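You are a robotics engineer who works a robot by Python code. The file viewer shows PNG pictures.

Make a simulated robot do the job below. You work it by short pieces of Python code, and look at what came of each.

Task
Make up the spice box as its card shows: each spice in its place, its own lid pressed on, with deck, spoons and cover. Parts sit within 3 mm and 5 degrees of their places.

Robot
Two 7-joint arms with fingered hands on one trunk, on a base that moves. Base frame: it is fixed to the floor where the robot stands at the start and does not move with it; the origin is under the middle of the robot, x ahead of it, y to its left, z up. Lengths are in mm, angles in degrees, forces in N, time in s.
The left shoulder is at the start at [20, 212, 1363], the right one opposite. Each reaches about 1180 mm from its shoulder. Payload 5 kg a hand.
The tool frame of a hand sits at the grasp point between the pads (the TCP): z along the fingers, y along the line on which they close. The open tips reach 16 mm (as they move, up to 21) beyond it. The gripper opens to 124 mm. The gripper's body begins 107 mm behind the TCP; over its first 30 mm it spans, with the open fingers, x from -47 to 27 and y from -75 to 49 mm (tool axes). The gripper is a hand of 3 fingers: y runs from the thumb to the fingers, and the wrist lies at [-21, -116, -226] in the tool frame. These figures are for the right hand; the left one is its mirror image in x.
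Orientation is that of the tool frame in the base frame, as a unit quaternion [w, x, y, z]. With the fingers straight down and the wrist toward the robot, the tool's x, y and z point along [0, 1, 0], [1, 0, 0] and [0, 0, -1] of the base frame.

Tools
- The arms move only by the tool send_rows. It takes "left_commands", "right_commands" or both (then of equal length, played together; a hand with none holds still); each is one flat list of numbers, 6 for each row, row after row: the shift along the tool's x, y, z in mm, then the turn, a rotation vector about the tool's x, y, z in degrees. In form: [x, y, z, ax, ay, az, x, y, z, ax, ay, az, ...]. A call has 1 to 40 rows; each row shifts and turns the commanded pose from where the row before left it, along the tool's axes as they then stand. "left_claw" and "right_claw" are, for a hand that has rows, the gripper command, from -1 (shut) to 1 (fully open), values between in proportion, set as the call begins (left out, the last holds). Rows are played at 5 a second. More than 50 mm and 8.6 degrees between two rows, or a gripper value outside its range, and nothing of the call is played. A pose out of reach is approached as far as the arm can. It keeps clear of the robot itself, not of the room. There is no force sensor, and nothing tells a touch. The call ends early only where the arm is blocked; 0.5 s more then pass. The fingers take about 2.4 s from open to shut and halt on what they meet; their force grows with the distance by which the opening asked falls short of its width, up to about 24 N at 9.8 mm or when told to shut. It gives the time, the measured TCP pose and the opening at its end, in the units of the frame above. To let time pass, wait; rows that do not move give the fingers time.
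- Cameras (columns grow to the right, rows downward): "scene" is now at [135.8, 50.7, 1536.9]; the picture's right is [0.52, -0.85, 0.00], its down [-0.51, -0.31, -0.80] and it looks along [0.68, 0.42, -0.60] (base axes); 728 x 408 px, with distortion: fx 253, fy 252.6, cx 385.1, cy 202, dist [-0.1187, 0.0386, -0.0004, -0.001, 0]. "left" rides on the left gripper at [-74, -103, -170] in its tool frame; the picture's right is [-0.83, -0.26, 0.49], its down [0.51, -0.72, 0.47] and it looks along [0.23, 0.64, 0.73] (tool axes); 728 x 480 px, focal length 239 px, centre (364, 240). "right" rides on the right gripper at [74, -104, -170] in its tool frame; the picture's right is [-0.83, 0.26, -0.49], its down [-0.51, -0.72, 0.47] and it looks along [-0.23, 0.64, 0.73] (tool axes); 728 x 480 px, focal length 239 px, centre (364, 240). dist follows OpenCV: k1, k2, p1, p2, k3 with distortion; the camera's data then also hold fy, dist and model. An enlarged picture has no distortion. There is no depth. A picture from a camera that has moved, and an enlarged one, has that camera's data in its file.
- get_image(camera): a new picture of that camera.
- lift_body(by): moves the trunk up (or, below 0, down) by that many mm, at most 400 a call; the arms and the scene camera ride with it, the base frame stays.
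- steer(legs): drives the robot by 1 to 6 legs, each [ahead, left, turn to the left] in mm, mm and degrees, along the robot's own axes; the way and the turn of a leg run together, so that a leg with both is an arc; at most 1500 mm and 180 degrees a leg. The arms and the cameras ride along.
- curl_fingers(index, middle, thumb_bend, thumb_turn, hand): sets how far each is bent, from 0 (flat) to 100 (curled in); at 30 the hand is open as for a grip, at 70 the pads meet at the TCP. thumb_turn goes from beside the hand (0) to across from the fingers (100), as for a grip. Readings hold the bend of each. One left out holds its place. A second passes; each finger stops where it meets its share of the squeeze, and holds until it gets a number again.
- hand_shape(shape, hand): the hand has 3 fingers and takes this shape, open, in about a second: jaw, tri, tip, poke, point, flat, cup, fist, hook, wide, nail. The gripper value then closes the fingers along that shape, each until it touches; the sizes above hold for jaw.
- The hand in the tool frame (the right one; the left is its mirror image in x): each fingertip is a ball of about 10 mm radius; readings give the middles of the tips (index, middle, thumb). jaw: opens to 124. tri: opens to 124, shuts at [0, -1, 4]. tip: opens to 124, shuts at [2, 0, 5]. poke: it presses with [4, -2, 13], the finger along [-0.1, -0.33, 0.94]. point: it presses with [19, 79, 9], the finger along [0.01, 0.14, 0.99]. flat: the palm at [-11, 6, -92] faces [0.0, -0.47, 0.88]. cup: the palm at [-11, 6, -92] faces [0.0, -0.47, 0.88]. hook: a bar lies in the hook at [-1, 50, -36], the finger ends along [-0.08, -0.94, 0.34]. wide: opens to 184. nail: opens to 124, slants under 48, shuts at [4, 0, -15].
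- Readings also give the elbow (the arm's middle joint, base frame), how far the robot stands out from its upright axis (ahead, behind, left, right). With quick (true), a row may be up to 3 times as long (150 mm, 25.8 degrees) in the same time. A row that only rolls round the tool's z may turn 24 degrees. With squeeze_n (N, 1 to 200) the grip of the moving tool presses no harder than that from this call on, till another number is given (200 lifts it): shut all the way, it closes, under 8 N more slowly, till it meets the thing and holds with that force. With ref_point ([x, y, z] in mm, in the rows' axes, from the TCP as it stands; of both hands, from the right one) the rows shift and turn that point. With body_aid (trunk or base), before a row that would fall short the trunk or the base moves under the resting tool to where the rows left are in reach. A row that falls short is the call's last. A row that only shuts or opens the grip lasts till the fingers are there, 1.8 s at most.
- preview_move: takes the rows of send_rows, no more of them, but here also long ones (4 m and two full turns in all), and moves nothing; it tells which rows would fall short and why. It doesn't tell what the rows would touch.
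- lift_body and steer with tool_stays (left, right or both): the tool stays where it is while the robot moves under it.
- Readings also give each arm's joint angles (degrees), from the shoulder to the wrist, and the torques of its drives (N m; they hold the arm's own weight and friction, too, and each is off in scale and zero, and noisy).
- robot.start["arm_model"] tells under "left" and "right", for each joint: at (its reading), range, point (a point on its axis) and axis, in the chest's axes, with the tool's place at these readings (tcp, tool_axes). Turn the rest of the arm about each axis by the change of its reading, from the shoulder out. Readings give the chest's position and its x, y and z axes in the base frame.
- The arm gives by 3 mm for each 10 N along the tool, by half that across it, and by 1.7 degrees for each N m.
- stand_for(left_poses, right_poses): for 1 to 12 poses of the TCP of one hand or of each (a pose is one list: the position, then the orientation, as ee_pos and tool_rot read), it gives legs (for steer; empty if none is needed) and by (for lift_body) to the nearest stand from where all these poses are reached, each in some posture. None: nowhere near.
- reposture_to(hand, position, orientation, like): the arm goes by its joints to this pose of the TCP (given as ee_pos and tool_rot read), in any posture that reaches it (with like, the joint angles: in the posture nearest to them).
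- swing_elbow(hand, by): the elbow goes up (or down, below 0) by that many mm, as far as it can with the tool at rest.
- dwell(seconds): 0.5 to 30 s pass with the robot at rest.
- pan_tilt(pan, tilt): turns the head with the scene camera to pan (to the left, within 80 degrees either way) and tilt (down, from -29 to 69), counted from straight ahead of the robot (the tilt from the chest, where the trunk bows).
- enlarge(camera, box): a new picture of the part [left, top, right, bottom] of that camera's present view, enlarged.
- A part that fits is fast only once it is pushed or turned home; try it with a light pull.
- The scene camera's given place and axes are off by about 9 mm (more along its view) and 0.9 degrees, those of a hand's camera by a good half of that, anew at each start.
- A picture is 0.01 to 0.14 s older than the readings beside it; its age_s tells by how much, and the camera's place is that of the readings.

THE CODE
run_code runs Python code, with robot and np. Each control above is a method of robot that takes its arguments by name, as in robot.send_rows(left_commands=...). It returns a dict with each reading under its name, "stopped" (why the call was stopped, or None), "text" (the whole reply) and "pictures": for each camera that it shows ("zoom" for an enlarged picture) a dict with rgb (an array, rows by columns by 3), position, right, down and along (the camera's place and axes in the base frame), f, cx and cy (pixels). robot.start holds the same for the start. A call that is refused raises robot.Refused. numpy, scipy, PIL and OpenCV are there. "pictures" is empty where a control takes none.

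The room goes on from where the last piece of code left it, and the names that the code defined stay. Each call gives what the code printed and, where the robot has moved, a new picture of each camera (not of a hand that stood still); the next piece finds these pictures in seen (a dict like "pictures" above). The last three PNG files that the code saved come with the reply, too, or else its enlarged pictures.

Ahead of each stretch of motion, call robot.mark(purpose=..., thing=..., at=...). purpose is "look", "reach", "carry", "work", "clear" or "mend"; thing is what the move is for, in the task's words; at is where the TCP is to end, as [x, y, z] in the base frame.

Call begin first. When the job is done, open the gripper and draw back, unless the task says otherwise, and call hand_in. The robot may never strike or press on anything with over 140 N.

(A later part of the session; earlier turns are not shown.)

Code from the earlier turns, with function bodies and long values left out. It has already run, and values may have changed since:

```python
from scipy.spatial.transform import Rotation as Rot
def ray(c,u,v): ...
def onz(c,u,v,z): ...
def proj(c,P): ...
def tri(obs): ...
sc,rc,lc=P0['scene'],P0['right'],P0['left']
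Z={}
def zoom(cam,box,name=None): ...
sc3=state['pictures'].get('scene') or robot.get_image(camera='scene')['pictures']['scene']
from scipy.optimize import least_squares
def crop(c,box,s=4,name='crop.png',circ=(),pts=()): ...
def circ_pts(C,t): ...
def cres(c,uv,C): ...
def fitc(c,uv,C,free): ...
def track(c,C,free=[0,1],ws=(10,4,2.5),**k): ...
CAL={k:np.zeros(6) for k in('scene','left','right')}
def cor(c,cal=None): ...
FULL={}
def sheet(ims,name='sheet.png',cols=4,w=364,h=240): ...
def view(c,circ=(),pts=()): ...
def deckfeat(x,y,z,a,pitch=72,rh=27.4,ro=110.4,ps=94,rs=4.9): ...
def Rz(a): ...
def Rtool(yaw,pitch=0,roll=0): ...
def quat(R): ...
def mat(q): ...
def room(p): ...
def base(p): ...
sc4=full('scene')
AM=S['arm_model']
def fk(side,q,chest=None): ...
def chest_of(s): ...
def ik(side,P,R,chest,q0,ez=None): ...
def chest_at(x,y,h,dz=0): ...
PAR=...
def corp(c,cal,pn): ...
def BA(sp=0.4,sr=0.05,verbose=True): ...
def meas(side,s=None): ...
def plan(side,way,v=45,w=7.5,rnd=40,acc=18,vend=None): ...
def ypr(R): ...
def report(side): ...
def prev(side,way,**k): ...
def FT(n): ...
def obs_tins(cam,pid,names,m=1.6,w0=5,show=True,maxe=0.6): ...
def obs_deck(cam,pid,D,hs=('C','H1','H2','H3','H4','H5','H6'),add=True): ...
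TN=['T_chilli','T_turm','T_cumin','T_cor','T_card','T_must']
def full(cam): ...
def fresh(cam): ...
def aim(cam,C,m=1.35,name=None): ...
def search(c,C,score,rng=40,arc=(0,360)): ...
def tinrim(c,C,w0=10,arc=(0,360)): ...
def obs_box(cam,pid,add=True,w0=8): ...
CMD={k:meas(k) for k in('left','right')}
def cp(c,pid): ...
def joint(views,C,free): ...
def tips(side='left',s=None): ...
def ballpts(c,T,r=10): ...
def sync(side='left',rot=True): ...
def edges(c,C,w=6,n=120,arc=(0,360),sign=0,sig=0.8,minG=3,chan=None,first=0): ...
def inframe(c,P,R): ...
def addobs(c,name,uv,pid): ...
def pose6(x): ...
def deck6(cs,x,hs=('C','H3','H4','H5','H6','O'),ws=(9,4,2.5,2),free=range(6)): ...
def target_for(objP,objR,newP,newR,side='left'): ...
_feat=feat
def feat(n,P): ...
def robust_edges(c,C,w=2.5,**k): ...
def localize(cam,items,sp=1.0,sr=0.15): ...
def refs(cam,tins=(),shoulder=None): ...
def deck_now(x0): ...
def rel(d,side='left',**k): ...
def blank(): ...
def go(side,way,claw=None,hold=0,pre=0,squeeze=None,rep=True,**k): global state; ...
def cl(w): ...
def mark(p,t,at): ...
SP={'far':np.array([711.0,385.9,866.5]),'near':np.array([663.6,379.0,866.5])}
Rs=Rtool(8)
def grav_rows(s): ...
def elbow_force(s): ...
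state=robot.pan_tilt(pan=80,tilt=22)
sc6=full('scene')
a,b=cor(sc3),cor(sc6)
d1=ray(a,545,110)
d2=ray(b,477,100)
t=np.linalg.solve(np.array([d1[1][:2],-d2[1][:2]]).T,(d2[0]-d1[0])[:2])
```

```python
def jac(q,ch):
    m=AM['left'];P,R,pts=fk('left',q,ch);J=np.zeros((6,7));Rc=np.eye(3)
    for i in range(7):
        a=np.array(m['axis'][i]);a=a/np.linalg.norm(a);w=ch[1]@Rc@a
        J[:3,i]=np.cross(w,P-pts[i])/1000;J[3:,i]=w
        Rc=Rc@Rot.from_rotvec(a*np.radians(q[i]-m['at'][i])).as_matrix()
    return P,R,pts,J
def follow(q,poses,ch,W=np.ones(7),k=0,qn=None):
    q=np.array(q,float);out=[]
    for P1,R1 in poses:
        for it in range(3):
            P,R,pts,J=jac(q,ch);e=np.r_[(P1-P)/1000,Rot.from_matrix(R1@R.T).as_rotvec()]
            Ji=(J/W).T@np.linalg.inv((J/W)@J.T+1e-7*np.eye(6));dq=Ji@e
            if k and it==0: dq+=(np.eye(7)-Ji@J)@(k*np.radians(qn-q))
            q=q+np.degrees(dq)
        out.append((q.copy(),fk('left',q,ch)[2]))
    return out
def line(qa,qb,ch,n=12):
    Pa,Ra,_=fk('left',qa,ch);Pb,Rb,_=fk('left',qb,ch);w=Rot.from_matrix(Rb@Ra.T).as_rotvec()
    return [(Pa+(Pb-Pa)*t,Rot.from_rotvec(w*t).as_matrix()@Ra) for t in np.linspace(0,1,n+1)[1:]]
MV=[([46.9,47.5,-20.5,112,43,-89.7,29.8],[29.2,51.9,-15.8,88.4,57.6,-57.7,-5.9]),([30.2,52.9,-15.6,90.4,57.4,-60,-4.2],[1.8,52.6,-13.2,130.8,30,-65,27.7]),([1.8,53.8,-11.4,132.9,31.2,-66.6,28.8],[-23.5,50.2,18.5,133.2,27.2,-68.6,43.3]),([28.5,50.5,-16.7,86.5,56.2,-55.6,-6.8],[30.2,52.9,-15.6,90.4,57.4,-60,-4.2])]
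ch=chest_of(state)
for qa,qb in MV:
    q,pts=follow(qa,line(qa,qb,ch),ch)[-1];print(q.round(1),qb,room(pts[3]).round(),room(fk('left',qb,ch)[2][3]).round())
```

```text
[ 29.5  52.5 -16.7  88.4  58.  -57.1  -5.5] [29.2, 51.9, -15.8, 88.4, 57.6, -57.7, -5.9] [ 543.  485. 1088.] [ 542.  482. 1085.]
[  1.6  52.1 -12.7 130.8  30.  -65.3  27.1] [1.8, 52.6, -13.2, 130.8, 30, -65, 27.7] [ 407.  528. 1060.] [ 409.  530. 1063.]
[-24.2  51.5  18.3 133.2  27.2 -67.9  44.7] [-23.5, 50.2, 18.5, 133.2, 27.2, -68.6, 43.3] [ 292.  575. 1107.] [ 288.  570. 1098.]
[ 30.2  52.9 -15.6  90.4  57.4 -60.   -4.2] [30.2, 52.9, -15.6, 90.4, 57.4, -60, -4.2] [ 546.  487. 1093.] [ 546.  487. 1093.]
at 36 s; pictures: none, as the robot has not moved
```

```python
def boxd(P,lo,hi): return np.linalg.norm(np.maximum(np.maximum(np.array(lo)-P,P-np.array(hi)),0),axis=-1)
def clearance(q,ch):
    P,R,pts=fk('left',q,ch);u=np.linspace(0,1,7)[:,None]
    parts={'upper':(pts[1]+u*(pts[3]-pts[1]),np.array([70,70,62,60,62,70,78])),'fore':(pts[3]+u*(pts[5]-pts[3]),np.array([78,65,62,75,80,62,52])),
           'hand':(P+np.array([[21,-116,-226],[21,-80,-180],[12,-40,-140],[4,20,-100],[-74,-103,-170]])@R.T,np.array([52,45,38,32,22]))}
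    out={}
    for k,(Q,r) in parts.items():
        Q=Q@Rz(8)
        cardn=np.array([-264,0,158.])/np.hypot(264,158);a=(Q-[905,0,816])@np.array([158,0,264.])/np.hypot(264,158)
        d={'Lshelf':np.minimum.reduce([boxd(Q,[-900,454,z-60],[224,830,z]) for z in(640,1093,1549)]+[boxd(Q,[-900,470,600],[90,830,1549])]),'pink':850-Q[:,1],'back':1162-Q[:,0],
           'Rshelf':boxd(Q,[815,-900,1030],[1200,-293,1560]),'table':boxd(Q,[615,-285,780],[1162,800,880]),
           'card':np.sqrt(((Q-[905,0,816])@cardn)**2+np.maximum(np.maximum(345-Q[:,1],Q[:,1]-810),0)**2+np.maximum(a-310,0)**2)}
        for o,v in d.items(): out[k+'-'+o]=(v-r).min()
    rg=np.array(AM['left']['range']);m=np.minimum(q-rg[:,0],rg[:,1]-q)
    return out,m
def rowposes(rows,P,R):
    out=[]
    for r in rows:
        P=P+R@np.array(r[:3]);R=R@Rot.from_rotvec(np.radians(r[3:])).as_matrix();out.append((P,R))
    return out
def simulate(q,poses,label='',quiet=False):
    ch=chest_of(state);res=follow(q,poses,ch);best={};jm=np.full(7,999.)
    for qq,pts in res:
        o,m=clearance(qq,ch);jm=np.minimum(jm,m)
        for k,v in o.items(): best[k]=min(best.get(k,999),v)
    near={k:round(v) for k,v in sorted(best.items(),key=lambda a:a[1])[:3] if v<70}
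    if not quiet: print(label,'q',res[-1][0].round().astype(int),'elbow',room(res[-1][1][3]).round().astype(int),'near',near,'limit j%d %.0f'%(jm.argmin()+1,jm.min()))
    return res[-1][0],min(best.values()),jm.min()
_go=go
def go(side,way,minclear=15,**k):
    if side=='left' and way:
        rows,_=plan(side,way,**{a:b for a,b in k.items() if a in('v','w','rnd','acc','vend')})
        q0=np.array(state['left_joint angles']);P,R,_=fk('left',q0,chest_of(state))
        q,c,j=simulate(q0,rowposes(rows,P,R),'plan',quiet=True)
        if c<minclear or j<2:
            simulate(q0,rowposes(rows,P,R),'REFUSED');raise RuntimeError('clearance')
    s=_go(side,way,**k)
    res=elbow_force(state)[0]
    if np.abs(res).max()>5.5: print('  TORQUE residual',res)
    return s
mark('mend','left elbow above the shelf board',meas('left')[0])
state=robot.swing_elbow(hand='left',by=130)
report('left');print(elbow_force(state)[0])
mark('look','spoons and box',meas('left')[0])
state=robot.pan_tilt(pan=8,tilt=60)
```

```text
t=38.0 stopped=None left P=[724.1 387.1 899.7] ypr=[ 7.7  -0.18 -0.31] meas-cmd=[-0.3  0.1  1. ] w=22.8 elbow(room)=[ 365.  623. 1223.] q=[-33.1, 69.4, 17.4, 132.0, 26.3, -59.0, 63.9]
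  tips [[-9.4, 20.0, 5.2], [15.6, 21.2, 4.9], [0.4, -20.0, 2.5]] chest [225.2, 4.9, 1364.6]
[ 2.6  -0.79 -0.35  0.51]
at 40 s; pictures: scene
```

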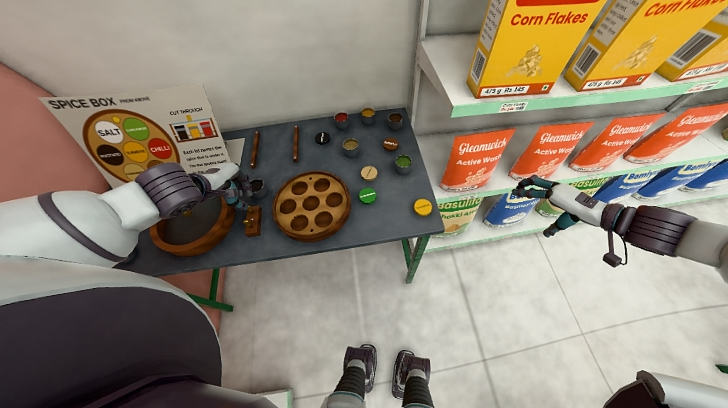

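```python
PAR.update(D1x=737.4,D1y=209.5,D1z=841.8,D1a=7.85,Ex=737.7,Ey=208.8,ps=91.,rs=4.8)
def feat(n,P):
    if n=='B_s': return [P['Bx'],P['By'],P['Bsz'],P['Bsr']]
    if n=='B_o': return [P['Bx'],P['By'],P['Bz'],P['Bor']]
    if n=='E_i': return [P['Ex'],P['Ey'],P['Bz'],P['Bri']]
    if n=='E_s': return [P['Ex'],P['Ey'],P['Bsz'],P['Bsr']]
    if n[0]=='D': k=n[:2];return deckfeat(P[k+'x'],P[k+'y'],P[k+'z'],P[k+'a'],P['pitch'],P['rh'],P['ro'],P['ps'],P['rs'])[n[3:]]
    return _feat(n,P)
def obs_D1(cam,pid,hs,small=(),box=True,arc=(140,290),add=True):
    C=FT('E_s');c=aim(cam,C,1.03);cc=cor(c)
    x,E,st=deck6([cc],[*FT('D1_C')[:3],PAR['D1a'],0,0],hs=hs,free=[0,1,2,3],ws=(7,4,2.5,2));print(cam,x,st);pts=[]
    f=deckfeat(*x[:4],PAR['pitch'],PAR['rh'],PAR['ro'],PAR['ps'],PAR['rs'])
    for i,h,uv in E:
        uv=uv[np.abs(cres(cc,uv,f[h]))<0.8]
        if len(uv)>25: addobs(c,'D1_'+h,uv,pid);pts+=list(uv)
    sh=np.r_[x[:3]-FT('D1_C')[:3],0]
    if box:
        uv,Cn,e=robust_edges(cc,FT('E_s')+sh,w=2.5,arc=arc,minG=2);print(' shoulder',len(uv),Cn-FT('E_s')-sh,e)
        if len(uv)>40: addobs(c,'E_s',uv,pid);pts+=list(uv)
    ims=[view(cc,pts=pts)]
    for h in small:
        c=aim(cam,f[h],3);Cn,uv,e=track(cor(c),f[h],[0,1,3],ws=(10,5,3),chan=(-1,-.5,.5),first=1,minG=4,n=60);print(' ',h,Cn-f[h],len(uv),e)
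        if e<0.8: addobs(c,'D1_'+h,uv,pid)
        ims.append(view(cor(c),pts=uv))
    return ims
ims=obs_D1('left','left5',['C','H1','H2','H3','H4','H5','H6'],['sA','sB'],arc=(100,200))
ims2=obs_D1('scene','scene6',['C','H1','H2','H3','H4','H5','H6'],['sA','sB'])
obs_tins('left','left5',['T_chilli','T_cor'],show=False);obs_tins('scene','scene6',TN[:5],show=False)
BA(sp=0.8,sr=0.12)
zl=zoom('left',[345,285,425,385],'l5_sp');zs=zoom('scene',[225,170,275,240],'s6_sp')
sheet(ims[:2]+ims2[:2]+[view(zl),view(zs)],'a.png',cols=2,w=728,h=480)
```

```text
left [737.9  209.03 841.22   7.8    0.     0.  ] (538, 0.13, 0.98)
 shoulder 105 [ 0.09 -0.54  0.    0.  ] 0.17148316502815233
  sA [-0.27 -0.    0.    0.07] 60 0.21679334007439316
  sB [-0.32 -0.09  0.    0.07] 60 0.17690544829342422
scene [737.18 209.14 842.     7.85   0.     0.  ] (560, 0.08, 1.0)
 shoulder 111 [ 0.12 -0.74  0.    0.  ] 0.2663143793766978
  sA [-0.02 -0.11  0.    0.04] 60 0.1544776586142711
  sB [-0.03 -0.08  0.    0.05] 60 0.13619200884256313
left T_chilli [-0.78 -0.17 -0.33 -0.1 ] 73 0.2 True
left T_cor [-0.6   0.18 -0.14 -0.1 ] 120 0.18 True
scene T_chilli [-0.3  -0.43  0.19 -0.03] 120 0.14 True
scene T_turm [-0.25 -0.41  0.13 -0.03] 120 0.16 True
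scene T_cumin [-0.21 -0.35  0.13 -0.03] 120 0.14 True
scene T_cor [-0.11 -0.41  0.18 -0.02] 120 0.17 True
scene T_card [-0.1  -0.32  0.17 -0.02] 120 0.19 True
zT=861.99(1.9) rT=25.98(0.0) D0x=992.53(1.2) D0y=376.35(1.2) D0z=837.83(1.9) D0a=8.10(0.1) pitch=70.09(0.1) rh=26.66(0.0) ro=107.28(0.1) Bx=737.69(0.9) By=208.19(0.9) Bz=852.92(1.9) Bri=107.97(0.1) T_chillix=1089.69(1.1) T_chilliy=137.05(1.2) T_turmx=1111.21(1.1) T_turmy=38.95(1.2) T_cuminx=1078.75(1.1) T_cuminy=-60.79(1.2) T_corx=951.73(1.0) T_cory=96.90(1.1) T_cardx=871.94(0.9) T_cardy=-76.78(1.0) T_mustx=793.57(1.1) T_musty=387.30(1.1) Bsz=845.81(1.9) Bsr=117.01(0.2) Bor=110.04(0.1) D1x=736.93(0.9) D1y=209.44(0.9) D1z=841.91(1.9) D1a=7.86(0.1) Ex=737.54(0.9) Ey=208.17(0.9) ps=91.08(0.1) rs=4.87(0.0)
scene [-5.67  3.03  6.79  0.29 -0.14 -0.2 ] [0.77 1.23 1.85 0.05 0.06 0.08]
left [ 3.9  -0.72 -4.86 -0.03  0.21 -0.21] [1.15 1.45 1.48 0.06 0.06 0.07]
right [-2.56  0.31 -7.26 -0.12  0.04 -0.37] [1.42 1.2  1.33 0.08 0.08 0.08]
  left0 [-0.03  0.43 -0.43  0.03 -0.01 -0.02] rms 0.25
  left1 [-0.07 -0.22  0.78  0.02  0.05  0.  ] rms 0.22
  left2 [ 0.87 -0.91 -0.34  0.   -0.04 -0.04] rms 0.26
  left3 [-0.    0.15  0.14 -0.05  0.08  0.01] rms 0.24
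  left4 [-0.06  0.09  0.39 -0.01 -0.03  0.07] rms 0.18
  left5 [-0.43  0.42 -0.74  0.   -0.02 -0.04] rms 0.35
  right0 [-0.63 -0.25 -0.42  0.05  0.02 -0.01] rms 0.24
  right1 [-0.13  0.39  1.23  0.04  0.1  -0.08] rms 0.38
  right2 [ 0.58 -0.12 -1.1  -0.11 -0.11  0.04] rms 0.23
  scene1 [ 0.3   0.09 -0.23 -0.02  0.05  0.01] rms 0.12
  scene2 [-0.18  0.14 -0.19  0.02 -0.01  0.  ] rms 0.23
  scene3 [-0.09  0.04 -0.34  0.01 -0.   -0.01] rms 0.17
  scene4 [ 0.2  -0.84  0.87 -0.03 -0.03  0.01] rms 0.22
  scene5 [-0.14  0.22  0.07  0.02 -0.01 -0.01] rms 0.17
  scene6 [-0.24  0.44 -0.12  0.02  0.   -0.01] rms 0.18
worst [('right1', 'B_i', np.float64(0.5)), ('left5', 'D1_H2', np.float64(0.48)), ('left5', 'D1_H1', np.float64(0.48)), ('scene2', 'T_must', np.float64(0.47))]
at 40 s; pictures: a.png
```

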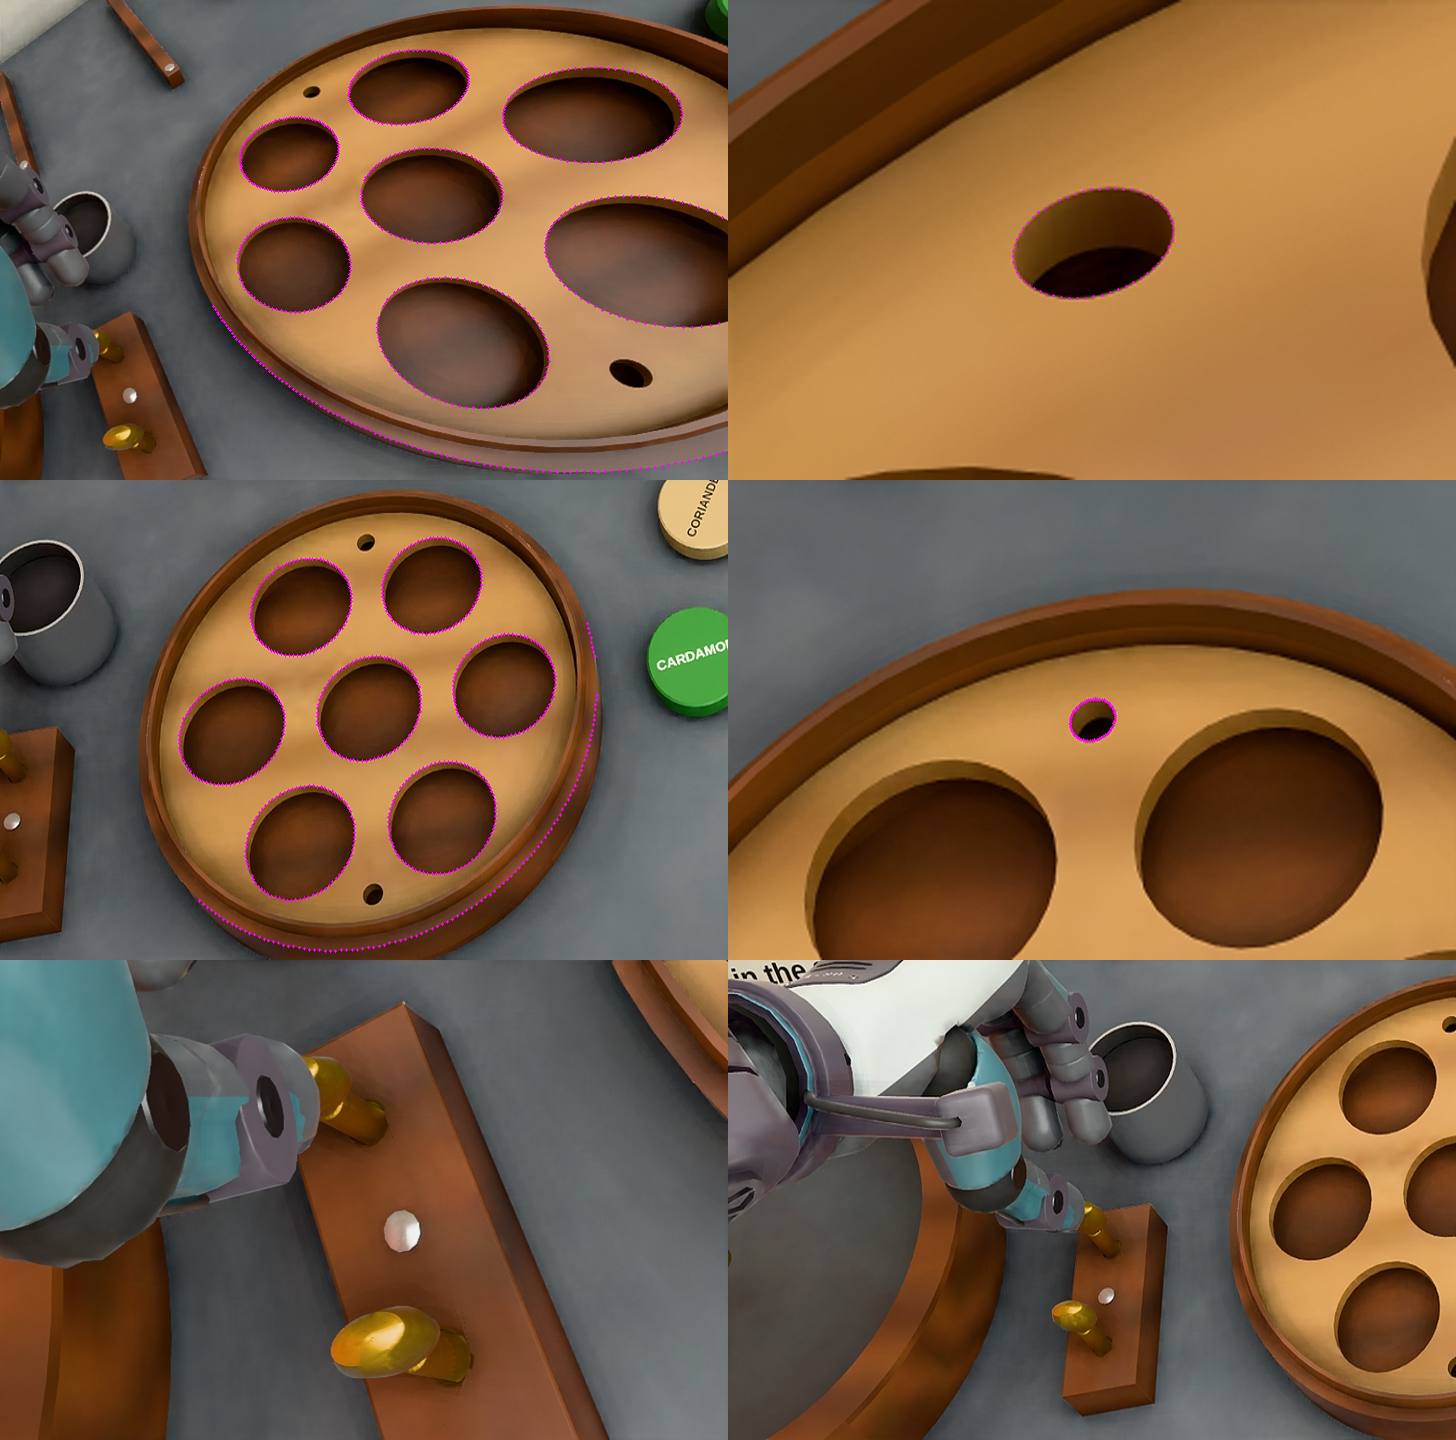

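```python
a=cp(Z['l5_sp'],'left5');b=cp(Z['s6_sp'],'scene6');k=409/480;P,R=meas('left')
for n,o in dict(ip=[(a,268,147),(b,329,243*k)],nearTop=[(a,376,383),(b,342,349*k)],nearBase=[(a,448,398),(b,371,387*k)],farBase=[(a,365,163),(b,381,288*k)],screw=[(a,402,270),(b,378,335*k)]).items():
    Q,e=tri(o);print(n,Q,e,'tool',R.T@(Q-P))
# stem width
p1=onz(a,445,372,838.3);p2=onz(a,452,426,838.3);print('stem',np.linalg.norm(p1-p2))
S6=cp(fresh('scene'),'scene6')
LID={'must':onz(S6,322,137,830),'cumin':onz(S6,390,144,830),'cor':onz(S6,369,172,830),'card':onz(S6,367,195,830),'turm':onz(S6,423,206,830)}
LID['salt']=onz(cor(lc),217,424,830);LID['chilli']=onz(cor(lc),253,423,830)
TIN={n[2:]:FT(n)[:3] for n in TN};TIN['salt']=np.array([598,768,862.])+(FT('T_must')[:3]-[808.56,386.99,850])*[1,1,0]
print({k:v.round(1) for k,v in LID.items()},TIN['salt'],onz(cor(sc4),183,153,862))
TIN['salt']=onz(cor(sc4),183,153,862)
HOLE=dict(cumin='H5',cor='H6',must='H1',salt='H2',turm='C',chilli='H4',card='H3')
def seq(stops,q=None,verbose=True):
    q=np.array(state['left_joint angles']) if q is None else q;ch=chest_of(state)
    for lab,p,phi in stops:
        Pa,Ra,_=fk('left',q,ch);Rb=Rtool(phi+8);w=Rot.from_matrix(Rb@Ra.T).as_rotvec();n=max(3,int(np.linalg.norm(p-Pa)/40),int(np.degrees(np.linalg.norm(w))/8))
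        poses=[(Pa+(np.array(p)-Pa)*t,Rot.from_rotvec(w*t).as_matrix()@Ra) for t in np.linspace(0,1,n+1)[1:]]
        q,c,j=simulate(q,poses,lab.ljust(14),quiet=not verbose)
    return q
def Zp(p,z): return np.array([p[0],p[1],z])
st=[('far sp',Zp(SP['far'],872),0),('up',Zp(SP['far'],925),0),('sA',Zp(FT('D1_sA'),910),0),('near sp',Zp(SP['near'],900),0),('up',Zp(SP['near'],920),0),('sB',Zp(FT('D1_sB'),910),-60),('dn',Zp(FT('D1_sB'),875),-60)]
for n,pl,pt,ph in(('cumin',-60,-60,-90),('cor',-50,-50,-40),('must',-40,-40,-60),('salt',10,10,0),('turm',-70,-70,-60),('chilli',0,-70,-60),('card',-60,-60,-60)):
    st+=[(n+' lid',Zp(LID[n],835),pl),(n+' tin',Zp(TIN[n],900),pt),(n+' hole',Zp(FT('D1_'+HOLE[n]),925),ph)]
st+=[('cover',np.array([700,560,900.]),-20),('on box',Zp(FT('E_s'),960),-40)]
q=seq(st)
```

```text
ip [692.75 373.47 912.25] [0.08 0.08] tool [ -9.44 -33.14 -12.39]
nearTop [663.1  378.02 875.61] [0.25 0.25] tool [ -0.76 -61.8   24.3 ]
nearBase [663.26 380.38 838.75] [0.71 0.71] tool [  1.76 -61.2   61.14]
farBase [710.01 385.58 842.04] [0.23 0.23] tool [  0.63 -14.19  57.7 ]
screw [688.02 383.44 838.93] [0.04 0.04] tool [  1.47 -36.26  60.88]
stem 9.163550753354212
{'must': array([1021.3,  207. ,  830. ]), 'cumin': array([977.1, -38.2, 830. ]), 'cor': array([855.5,  35.6, 830. ]), 'card': array([766.9,  41.6, 830. ]), 'turm': array([ 722.5, -127.2,  830. ]), 'salt': array([718.8, 884.8, 830. ]), 'chilli': array([689.2, 768.4, 830. ])} [583.01 768.31 862.  ] [586.62 746.22 862.  ]
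far sp         q [-32  68  13 131  22 -58  65] elbow [ 355  622 1211] near {'hand-table': 60} limit j4 12
up             q [-37  68  24 135  28 -62  62] elbow [ 349  628 1227] near {} limit j4 9
sA             q [ 22  54 -27 126  21 -82  62] elbow [ 508  503 1080] near {} limit j4 10
near sp        q [-23 115 -25 139  -3 -50 129] elbow [ 570  548 1495] near {} limit j4 5
up             q [-19 117 -27 140  -2 -49 131] elbow [ 569  538 1521] near {} limit j4 4
sB             q [-41 126  -2 139 -21 -26 109] elbow [ 662  460 1504] near {} limit j4 3
dn             q [-48 125   3 136 -23 -28 109] elbow [ 674  460 1468] near {'hand-table': 63} limit j4 6
cumin lid      q [-68 160  28  86  -4  -4 123] elbow [ 785  165 1414] near {'hand-table': 23} limit j2 -13
cumin tin      q [-67 166  28  70  -2  11 126] elbow [ 781  122 1426] near {'hand-Rshelf': 42, 'hand-table': 45, 'hand-back': 57} limit j2 -19
cumin hole     q [-42 128   8 129 -27   2  98] elbow [ 673  443 1508] near {'hand-Rshelf': 64} limit j2 -15
cor lid        q [-63 151  25 109   0 -25 120] elbow [ 775  249 1438] near {'hand-table': 23} limit j2 -4
cor tin        q [-56 148  21 101   1  -9 119] elbow [ 757  279 1487] near {'hand-table': 45} limit j2 -2
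cor hole       q [-35 122  -6 140  -9 -35 111] elbow [ 630  493 1508] near {} limit j2 2
must lid       q [-66 141  24  86  -1  -4 120] elbow [ 759  324 1414] near {'hand-table': 23} limit j1 0
must tin       q [-27 114 -12 116 -12  -7 108] elbow [ 581  542 1487] near {'hand-table': 32} limit j1 4
must hole      q [-29 119  -8 127 -17  -7 102] elbow [ 605  514 1512] near {} limit j4 17
salt lid       q [ 49  97 -93  71  -4  10 116] elbow [ 444  629 1376] near {'fore-pink': 21, 'hand-pink': 21, 'hand-table': 23} limit j4 19
salt tin       q [  58  117 -103  108   -3   -7  110] elbow [ 309  632 1484] near {'upper-Lshelf': 7, 'fore-Lshelf': 7, 'hand-table': 36} limit j2 30
salt hole      q [ 48  75 -62 131  26 -72  83] elbow [ 550  566 1243] near {'upper-Lshelf': 22, 'fore-Lshelf': 22} limit j4 11
turm lid       q [ 60  38 -81 116  36 -54  29] elbow [ 675  331 1098] near {'hand-table': 23} limit j4 13
turm tin       q [ 78  34 -75  61  92 -50 -35] elbow [ 747  275 1200] near {'hand-back': 14, 'fore-back': 24, 'hand-table': 29} limit j4 32
turm hole      q [ 64  82 -81 129  59 -35  13] elbow [ 534  588 1302] near {'hand-back': 48, 'fore-back': 60} limit j4 15
chilli lid     q [ 45 103 -91  90  61   4  44] elbow [ 418  632 1418] near {'hand-table': 23} limit j4 16
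chilli tin     q [-63 165   0  67  56  36  67] elbow [ 779  143 1449] near {'hand-card': 8, 'hand-back': 21, 'hand-table': 27} limit j2 -18
chilli hole    q [-67 112  45 129  42 -29  43] elbow [ 636  518 1375] near {'hand-back': 63} limit j2 -15
card lid       q [-85 128  56 119  26 -32  61] elbow [ 715  416 1303] near {'hand-table': 23} limit j1 -19
card tin       q [-75 144  56 106  47 -30  57] elbow [ 773  286 1363] near {'hand-table': 39, 'hand-Rshelf': 54} limit j1 -17
card hole      q [-56 115  33 121  54 -19  33] elbow [ 643  508 1415] near {} limit j1 -8
cover          q [-50  57  45 115  68 -42  -1] elbow [ 252  626 1225] near {'upper-Lshelf': 57, 'fore-Lshelf': 57} limit j1 12
on box         q [-35 118   8 136  17 -31  89] elbow [ 621  508 1492] near {'upper-Lshelf': 61, 'fore-Lshelf': 61} limit j4 8
at 40 s; pictures: none, as the robot has not moved
```

```python
def swing(q,ez):
    ch=chest_of(state);P,R,pts=fk('left',q,ch);z0=pts[3][2]
    for z in np.linspace(z0,ez,8)[1:]: q,e,pts=ik('left',P,R,ch,q,ez=z)
    return q
qA=seq(st[:3])
for ez in(980,930):
    print('---',ez);q=swing(qA,ez);print(q.round(),room(fk('left',q,chest_of(state))[2][3]).round());seq(st[3:],q)
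```

```text
far sp         q [-32  68  13 131  22 -58  65] elbow [ 355  622 1211] near {'hand-table': 60} limit j4 12
up             q [-37  68  24 135  28 -62  62] elbow [ 349  628 1227] near {} limit j4 9
sA             q [ 22  54 -27 126  21 -82  62] elbow [ 508  503 1080] near {} limit j4 10
--- 980
[ 14.  38. -11. 126.  15. -88.  44.] [447. 426. 980.]
near sp        q [-29  45  23 139  25 -69  41] elbow [ 232  557 1089] near {'upper-Lshelf': -70, 'fore-Lshelf': -70} limit j4 5
up             q [-30  46  25 140  27 -71  42] elbow [ 237  562 1095] near {'upper-Lshelf': -68, 'fore-Lshelf': -68} limit j4 4
sB             q [-10  70  -8 139  51 -49   8] elbow [ 421  603 1192] near {'upper-Lshelf': -49, 'fore-Lshelf': -49} limit j4 3
dn             q [ -9  67 -12 136  48 -47   5] elbow [ 410  596 1167] near {'hand-table': 63} limit j4 6
cumin lid      q [ 46  25 -38  86  46 -64 -11] elbow [ 623  259 1010] near {'hand-table': 23, 'upper-table': 47, 'fore-table': 47} limit j4 12
cumin tin      q [ 59  19 -37  70  50 -66 -18] elbow [ 688  187 1068] near {'hand-Rshelf': 42, 'hand-table': 45, 'hand-back': 57} limit j2 42
cumin hole     q [ 14  64 -20 129  78 -62 -33] elbow [ 481  559 1141] near {'hand-Rshelf': 64} limit j4 15
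cor lid        q [ 29  34 -31 109  35 -67   5] elbow [527 363 980] near {'hand-table': 23, 'upper-table': 55, 'fore-table': 55} limit j4 18
cor tin        q [ 38  37 -27 101  47 -70  -3] elbow [ 588  366 1024] near {'hand-table': 45, 'upper-table': 55, 'fore-table': 55} limit j4 37
cor hole       q [-16  61   5 140  41 -59  21] elbow [ 365  590 1139] near {} limit j4 4
must lid       q [ 39  40 -27  86  49 -59  -5] elbow [ 590  388 1040] near {'hand-table': 23} limit j4 9
must tin       q [-19  73  10 116  67 -41   1] elbow [ 417  617 1230] near {'hand-table': 32} limit j4 28
must hole      q [-13  79   1 127  71 -41  -8] elbow [ 447  617 1261] near {} limit j4 17
salt lid       q [-31  61  37  71  81 -38 -12] elbow [ 325  616 1187] near {'fore-pink': 21, 'hand-pink': 21, 'hand-table': 23} limit j4 19
salt tin       q [-54  43  57 108  64 -44   7] elbow [ 137  589 1206] near {'upper-Lshelf': -31, 'fore-Lshelf': -31, 'hand-table': 36} limit j1 12
salt hole      q [ 11  54 -15 131  22 -83  57] elbow [ 457  520 1070] near {'upper-Lshelf': -26, 'fore-Lshelf': -26} limit j4 11
turm lid       q [ 37  30 -53 116  34 -67   8] elbow [565 310 981] near {'hand-table': 23, 'upper-table': 35, 'fore-table': 35} limit j4 13
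turm tin       q [ 64  27 -44  61  70 -64 -38] elbow [ 715  241 1117] near {'hand-back': 14, 'fore-back': 24, 'hand-table': 29} limit j4 32
turm hole      q [ 19  76 -31 129  61 -45   5] elbow [ 496  590 1230] near {'hand-back': 48, 'fore-back': 60} limit j4 15
chilli lid     q [ 55 103 -98  90  24   2  79] elbow [ 405  636 1409] near {'hand-table': 23} limit j4 16
chilli tin     q [-65 154  19  67  24  28  85] elbow [ 780  223 1428] near {'hand-card': 8, 'hand-back': 21, 'hand-table': 27} limit j2 -7
chilli hole    q [-50 124  22 129  19 -21  76] elbow [ 678  456 1464] near {'hand-back': 63} limit j2 -4
card lid       q [-73 135  39 119  13 -28  83] elbow [ 746  365 1366] near {'hand-table': 23} limit j1 -7
card tin       q [-64 154  38 106  32 -20  84] elbow [ 778  218 1445] near {'hand-table': 39, 'hand-Rshelf': 54} limit j2 -7
card hole      q [-46 126  17 121  22 -11  72] elbow [ 675  452 1485] near {} limit j2 -1
cover          q [ 33 109 -73 115   8  -6  86] elbow [ 419  621 1476] near {} limit j4 21
on box         q [  7  66 -12 136  46 -62  27] elbow [ 461  576 1158] near {} limit j4 8
--- 930
[ 13.  26.  -3. 126.   9. -91.  32.] [414. 352. 930.]
near sp        q [-21  30  25 139  25 -76  25] elbow [ 202  470 1003] near {'upper-Lshelf': -48, 'fore-Lshelf': -48} limit j4 5
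up             q [-21  31  27 140  27 -79  26] elbow [ 211  476 1005] near {'upper-Lshelf': -50, 'fore-Lshelf': -50} limit j4 4
sB             q [-11  51   3 139  53 -65  -8] elbow [ 343  548 1069] near {'upper-Lshelf': -72, 'fore-Lshelf': -72} limit j4 3
dn             q [-12  49   1 136  51 -62 -10] elbow [ 331  541 1059] near {'upper-Lshelf': 29, 'fore-Lshelf': 29, 'hand-table': 63} limit j4 6
cumin lid      q [ 42  20 -29  86  41 -68 -16] elbow [599 229 984] near {'hand-table': 23, 'upper-table': 24, 'fore-table': 24} limit j4 12
cumin tin      q [ 56  15 -29  70  44 -69 -21] elbow [ 672  162 1047] near {'hand-Rshelf': 42, 'upper-table': 44, 'fore-table': 44} limit j2 38
cumin hole     q [  8  52  -8 129  74 -75 -36] elbow [ 440  517 1058] near {'upper-table': 45, 'fore-table': 45, 'hand-Rshelf': 64} limit j4 15
cor lid        q [ 24  27 -22 109  33 -72  -2] elbow [492 321 945] near {'hand-table': 23, 'fore-table': 44, 'upper-table': 61} limit j4 18
cor tin        q [ 35  30 -18 101  43 -75  -9] elbow [566 324 987] near {'upper-table': 39, 'fore-table': 39, 'hand-table': 45} limit j4 37
cor hole       q [-12  43  10 140  43 -72   6] elbow [ 307  517 1030] near {'upper-Lshelf': 5, 'fore-Lshelf': 5, 'upper-table': 51} limit j4 4
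must lid       q [ 35  33 -15  86  44 -65 -12] elbow [ 571  347 1001] near {'hand-table': 23, 'upper-Lshelf': 41, 'fore-Lshelf': 41} limit j4 9
must tin       q [ -8  52  16 116  62 -63 -12] elbow [ 366  551 1077] near {'hand-table': 32, 'upper-table': 62, 'fore-table': 62} limit j4 28
must hole      q [ -7  54  10 127  67 -65 -19] elbow [ 376  559 1090] near {'upper-Lshelf': 63, 'fore-Lshelf': 63} limit j4 17
salt lid       q [-15  51  44  71  65 -52 -18] elbow [ 328  569 1097] near {'upper-Lshelf': -44, 'fore-Lshelf': -44, 'fore-pink': 21} limit j4 19
salt tin       q [-35  34  60 108  58 -60  -4] elbow [ 145  529 1088] near {'upper-Lshelf': -78, 'fore-Lshelf': -78, 'hand-table': 36} limit j1 31
salt hole      q [  8  35  -2 131  15 -90  38] elbow [400 426 967] near {'upper-Lshelf': -78, 'fore-Lshelf': -78} limit j4 11
turm lid       q [ 28  23 -42 116  31 -73  -2] elbow [505 278 937] near {'hand-table': 23, 'upper-table': 46, 'fore-table': 46} limit j4 13
turm tin       q [ 61  22 -32  61  61 -70 -41] elbow [ 700  214 1088] near {'hand-back': 14, 'fore-back': 24, 'upper-table': 27} limit j4 32
turm hole      q [  4  59  -7 129  61 -62  -7] elbow [ 437  554 1105] near {'hand-back': 48, 'fore-back': 60} limit j4 15
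chilli lid     q [-33  49  44  90  69 -46 -12] elbow [ 248  586 1132] near {'upper-Lshelf': -34, 'fore-Lshelf': -34, 'hand-table': 23} limit j4 16
chilli tin     q [ 57  32 -32  67  69 -70 -43] elbow [ 683  296 1090] near {'upper-Lshelf': -24, 'fore-Lshelf': -24, 'hand-card': 8} limit j1 35
chilli hole    q [ 18  55 -21 129  54 -64   2] elbow [ 487  517 1084] near {'hand-back': 63} limit j4 15
card lid       q [ 23  41 -33 119  40 -65   2] elbow [497 419 998] near {'hand-table': 23} limit j4 18
card tin       q [ 41  26 -38 106  39 -74   2] elbow [595 275 991] near {'upper-table': 35, 'fore-table': 35, 'hand-table': 39} limit j4 28
card hole      q [ 20  56 -18 121  61 -64  -7] elbow [ 497  516 1089] near {'upper-table': 43, 'fore-table': 43} limit j4 23
cover          q [-41  52  43 115  67 -49  -6] elbow [ 238  604 1172] near {'upper-Lshelf': 3, 'fore-Lshelf': 3} limit j4 21
on box         q [  8  67 -13 136  46 -62  28] elbow [ 463  578 1163] near {'upper-Lshelf': 5, 'fore-Lshelf': 5} limit j4 8
at 40 s; pictures: none, as the robot has not moved
```

```python
def swivel(pts):
    s,e,w=pts[1],pts[3],pts[5];n=(w-s)/np.linalg.norm(w-s);dn=np.array([0,0,-1.]);dn-=n*(dn@n);dn/=np.linalg.norm(dn);lf=np.cross(n,dn)
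    return np.degrees(np.arctan2((e-s)@lf,(e-s)@dn))
def iks(P,R,sw,q0=None,ch=None):
    ch=ch or chest_of(state);rg=np.array(AM['left']['range'])
    q0=np.array([10,35,0,115,40,-70,0.]) if q0 is None else np.array(q0,float)
    def f(q):
        p,r,pts=fk('left',q,ch);return [*(p-P),*(300*Rot.from_matrix(r@R.T).as_rotvec()),2*(swivel(pts)-sw)]
    s=least_squares(f,q0);return s.x,np.linalg.norm(s.fun)
ch=chest_of(state);print('now',swivel(fk('left',state['left_joint angles'],ch)[2]))
def scan(lab,p,phi,sws=(-15,0,15,30,45,60,75,90)):
    print(lab,room(p).round(),phi);q=None
    for sw in sws:
        q,e=iks(np.array(p),Rtool(phi+8),sw,q);o,m=clearance(q,ch);o={k:v for k,v in o.items() if k!='hand-table'};k=min(o,key=o.get)
        print('  ',sw,q.round().astype(int),room(fk('left',q,ch)[2][3]).round().astype(int),k,round(o[k]),'j%d'%(m.argmin()+1),round(m.min()),'' if e<1 else 'NOSOL')
scan('near sp',Zp(SP['near'],900),0);scan('salt tin',Zp(TIN['salt'],890),20);scan('salt lid',Zp(LID['salt'],840),20);scan('chilli lid',Zp(LID['chilli'],840),20);scan('cover',[700,560,905],0);scan('must',Zp(TIN['must'],890),-20)
```

```text
now 90.25240040993282
near sp [710. 283. 900.] 0
   -15 [ 14 -17  52 139  10 -96 -34] [312  52 895] fore-table 124 j4 5 
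   0 [  4  -7  43 139  15 -93 -20] [259 145 884] fore-table 132 j4 5 
   15 [ -5   3  36 139  19 -89  -6] [220 246 895] fore-table 143 j4 5 
   30 [-12  14  31 139  23 -84   7] [200 347 929] upper-Lshelf 70 j4 5 
   45 [-19  26  26 139  25 -78  21] [198 442 982] upper-Lshelf -25 j4 5 
   60 [-26  38  24 139  25 -72  34] [ 216  523 1051] upper-Lshelf -78 j4 5 
   75 [-33  51  22 139  24 -66  48] [ 252  586 1131] upper-Lshelf -30 j4 5 
   90 [-43  63  24 139  21 -60  63] [ 304  627 1217] upper-Lshelf 70 j4 5 
salt tin [685. 657. 890.] 20
   -15 [ 26  12  85 110  14 -97 -45] [462 257 915] upper-table 79 j6 18 
   0 [ 14  13  79 110  23 -93 -33] [380 298 904] fore-table 117 j6 22 
   15 [  2  16  72 110  31 -87 -22] [302 346 915] upper-Lshelf 94 j6 28 
   30 [ -9  20  67 110  38 -80 -12] [234 401 947] upper-Lshelf 24 j4 34 
   45 [-21  26  62 110  44 -72  -2] [182 457 998] upper-Lshelf -43 j4 34 
   60 [-32  31  58 110  48 -63   8] [ 147  511 1065] upper-Lshelf -78 j1 34 
   75 [-44  38  56 110  51 -53  17] [ 134  559 1143] upper-Lshelf -34 j1 22 
   90 [-57  45  55 110  52 -43  28] [ 142  598 1226] upper-Lshelf -26 j1 9 
salt lid [835. 776. 840.] 20
   -15 [ 32  28  78  75  11 -78 -44] [526 367 982] hand-pink 31 j6 37 
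   0 [ 22  30  70  75  21 -76 -35] [471 401 974] hand-pink 31 j6 39 
   15 [ 12  34  63  75  30 -72 -26] [420 441 982] hand-pink 31 j6 43 
   30 [  3  38  56  75  39 -66 -17] [ 376  483 1005] hand-pink 31 j6 49 
   45 [ -6  44  50  75  47 -60 -10] [ 342  525 1041] hand-pink 31 j6 55 
   60 [-16  49  45  75  55 -53  -3] [ 321  564 1089] upper-Lshelf 19 j1 50 
   75 [-25  56  40  75  62 -45   4] [ 313  597 1145] upper-Lshelf 25 j1 41 
   90 [-36  63  38  75  69 -36  10] [ 320  622 1205] hand-pink 31 j1 30 
chilli lid [789. 665. 840.] 20
   -15 [ 29  14  77  96  11 -85 -41] [488 268 927] fore-table 46 j6 30 
   0 [ 18  17  70  96  19 -82 -30] [420 314 917] fore-table 56 j6 33 
   15 [  7  21  63  96  27 -78 -19] [357 368 927] fore-table 67 j6 37 
   30 [ -3  27  56  96  34 -72  -9] [305 425 955] upper-Lshelf 38 j6 43 
   45 [-13  33  51  96  40 -65   1] [ 266  483 1001] upper-Lshelf -25 j4 48 
   60 [-23  40  46  96  44 -57  11] [ 244  537 1060] upper-Lshelf -58 j1 43 
   75 [-33  48  43  96  48 -49  21] [ 239  583 1128] upper-Lshelf -40 j1 33 
   90 [-45  56  42  96  50 -40  32] [ 253  618 1202] upper-Lshelf 35 j1 21 
cover [771. 457. 905.] 0
   -15 [  26    0   67  121   15 -102  -45] [448 161 902] fore-table 75 j6 13 
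   0 [ 15   6  60 121  24 -97 -32] [378 231 890] fore-table 88 j6 18 
   15 [  5  13  53 121  31 -91 -20] [316 308 902] fore-table 109 j4 23 
   30 [ -6  21  48 121  38 -84  -9] [268 388 936] upper-Lshelf 48 j4 23 
   45 [-15  30  44 121  42 -75   1] [236 464 990] upper-Lshelf -33 j4 23 
   60 [-26  39  41 121  45 -66  12] [ 221  533 1061] upper-Lshelf -78 j4 23 
   75 [-37  48  41 121  47 -56  22] [ 226  588 1143] upper-Lshelf -28 j4 23 
   90 [-51  58  44 121  46 -46  34] [ 250  627 1231] upper-Lshelf 63 j1 15 
must [840. 273. 890.] -20
   -15 [  24   -6   47  120   15 -100  -45] [424 108 899] fore-table 57 j6 15 
   0 [ 16   3  39 120  23 -95 -32] [383 197 888] fore-table 58 j6 20 
   15 [  9  14  32 120  30 -89 -20] [354 291 899] fore-table 70 j4 24 
   30 [  2  25  25 120  36 -82  -9] [338 383 933] upper-Lshelf 85 j4 24 
   45 [ -3  36  20 120  41 -74   2] [336 467 986] upper-Lshelf 44 j4 24 
   60 [ -8  48  15 120  44 -64  12] [ 349  536 1055] upper-Lshelf 47 j4 24 
   75 [-13  60  11 120  45 -55  23] [ 376  587 1136] upper-Lshelf 80 j4 24 
   90 [-18  73   7 120  43 -46  36] [ 415  616 1223] hand-card 116 j4 24
at 40 s; pictures: none, as the robot has not moved
```

```python
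SP={'far':np.array([711.0,386.0,866.5]),'near':np.array([663.4,378.7,866.5])}
Ps=SP['far']-Rs@[2.8,-1,4.5]
mark('reach','spoon',Ps)
CMD['left']=meas('left')
go('left',[(Ps+[0,0,24],Rs),(Ps+[0,0,12],Rs)],v=9,acc=5,rnd=8)
def handcam(refs_=('C','H1','H2','H3','H4','H5','H6')):
    "left camera, localized on the deck's holes"
    c=aim('left',FT('E_s'),1.0);cc=cor(c);x,E,st=deck6([cc],[*FT('D1_C')[:3],PAR['D1a'],0,0],hs=refs_,free=[0,1,2,3],ws=(7,4,2.5,2))
    f=deckfeat(*x[:4],PAR['pitch'],PAR['rh'],PAR['ro']);it=[]
    for i,h,uv in E:
        uv=uv[np.abs(cres(cc,uv,f[h]))<0.8]
        if len(uv)>20: it.append((c,FT('D1_'+h),uv))
    p=localize('left',it);print('deck seen at',x[:4]-[*FT('D1_C')[:3],PAR['D1a']],st,'pn',p);return p
pn=handcam()
c=corp(zoom('left',[335,255,415,375]),CAL,pn)
view(c,pts=ballpts(c,tips())+list(proj(c,[SP['far']+[0,0,9],SP['near']+[0,0,9]]))).save('a.png')
view(zoom('scene',[225,175,275,235])).save('b.png')
```

```text
t=41.1 stopped=None left P=[711.8 382.8 881.5] ypr=[ 8.03 -0.06  0.25] meas-cmd=[-0.58 -0.57 -1.5 ] w=22.8 elbow(room)=[ 357.  620. 1210.] q=[-32.2, 67.9, 14.3, 132.2, 22.7, -59.2, 64.9]
  tips [[-9.4, 20.0, 5.2], [15.6, 21.2, 4.9], [0.4, -20.0, 2.5]] chest [225.4, 5.0, 1364.7]
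deck seen at [ 0.39  0.32 -0.22  0.  ] (538, 0.11, 0.99) pn [ 0.2   0.05 -0.48 -0.    0.01  0.01]
at 41 s; pictures: scene, left, a.png, b.png
```

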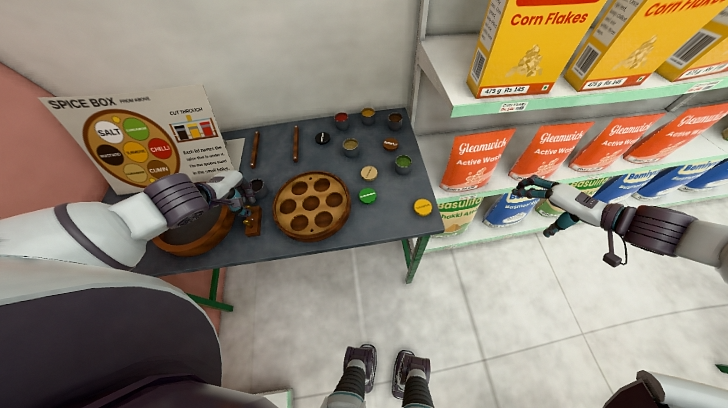

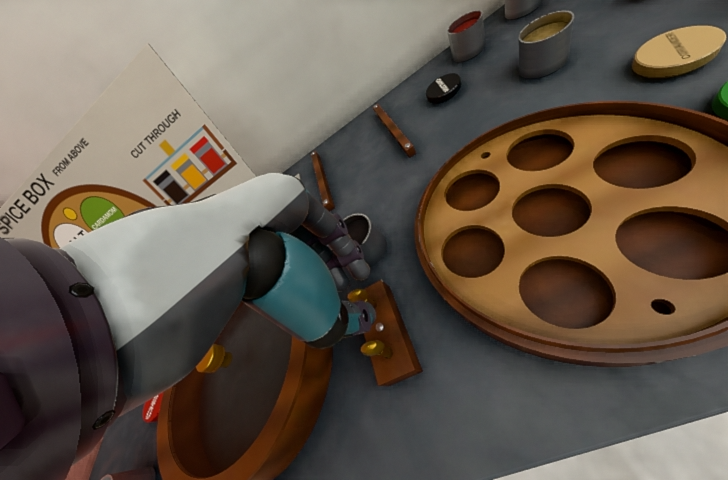

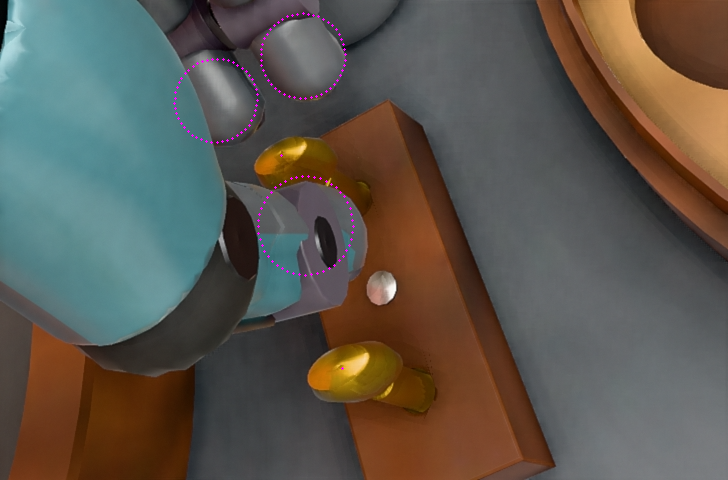

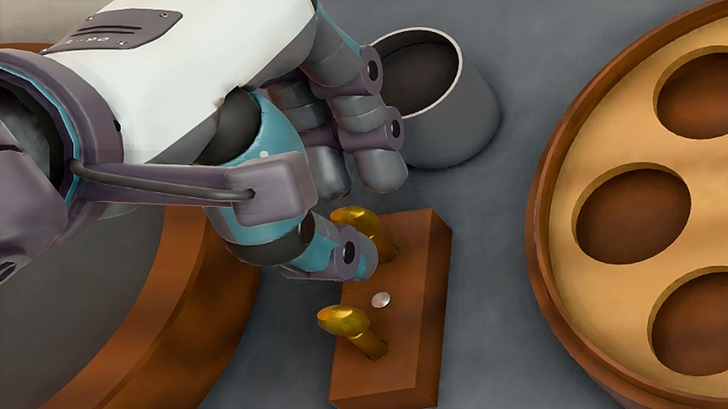

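```python
sync(rot=False)
go('left',[(Ps,Rs)],v=5,acc=3)
go('left',[],claw=-1,hold=1,squeeze=7)
z1=view(zoom('left',[335,255,415,375]));z2=view(zoom('scene',[225,180,275,235]))
mark('carry','spoon',Zp(FT('D1_sA'),875))
go('left',[(CMD['left'][0]+[0,0,30],None)],v=8,acc=4)
z3=view(zoom('left',[335,255,415,375],'l_sp1'));z4=view(zoom('scene',[222,175,272,230],'s_sp1'))
sheet([z1,z2,z3,z4],'a.png',cols=2,w=728,h=480)
```

```text
t=42.1 stopped=None left P=[712.2 384.3 871.9] ypr=[ 8.03 -0.06  0.25] meas-cmd=[-0.18  0.93  0.9 ] w=22.8 elbow(room)=[ 358.  622. 1212.] q=[-31.2, 67.9, 11.9, 131.0, 21.6, -58.2, 65.4]
  tips [[-9.4, 20.0, 5.2], [15.6, 21.2, 4.9], [0.4, -20.0, 2.5]] chest [224.3, 4.9, 1365.1]
t=43.8 stopped=None left P=[712.4 384.4 872. ] ypr=[ 8.03 -0.06  0.25] meas-cmd=[0.02 1.03 1.  ] w=3.4 elbow(room)=[ 358.  622. 1212.] q=[-31.2, 67.9, 11.9, 131.0, 21.7, -58.2, 65.4]
  tips [[-8.7, 7.0, 4.7], [15.8, 8.6, 3.9], [-0.2, -12.7, 3.0]] chest [224.3, 4.9, 1365.1]
t=45.2 stopped=None left P=[713.  385.  901.9] ypr=[ 8.03 -0.06  0.25] meas-cmd=[0.62 1.63 0.9 ] w=3.1 elbow(room)=[ 357.  624. 1222.] q=[-34.6, 68.4, 18.3, 133.4, 25.1, -60.2, 64.1]
  tips [[-8.7, 7.0, 4.7], [15.8, 8.6, 3.9], [-0.2, -12.7, 3.0]] chest [224.5, 4.9, 1365.1]
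at 45 s; pictures: scene, left, a.png
```

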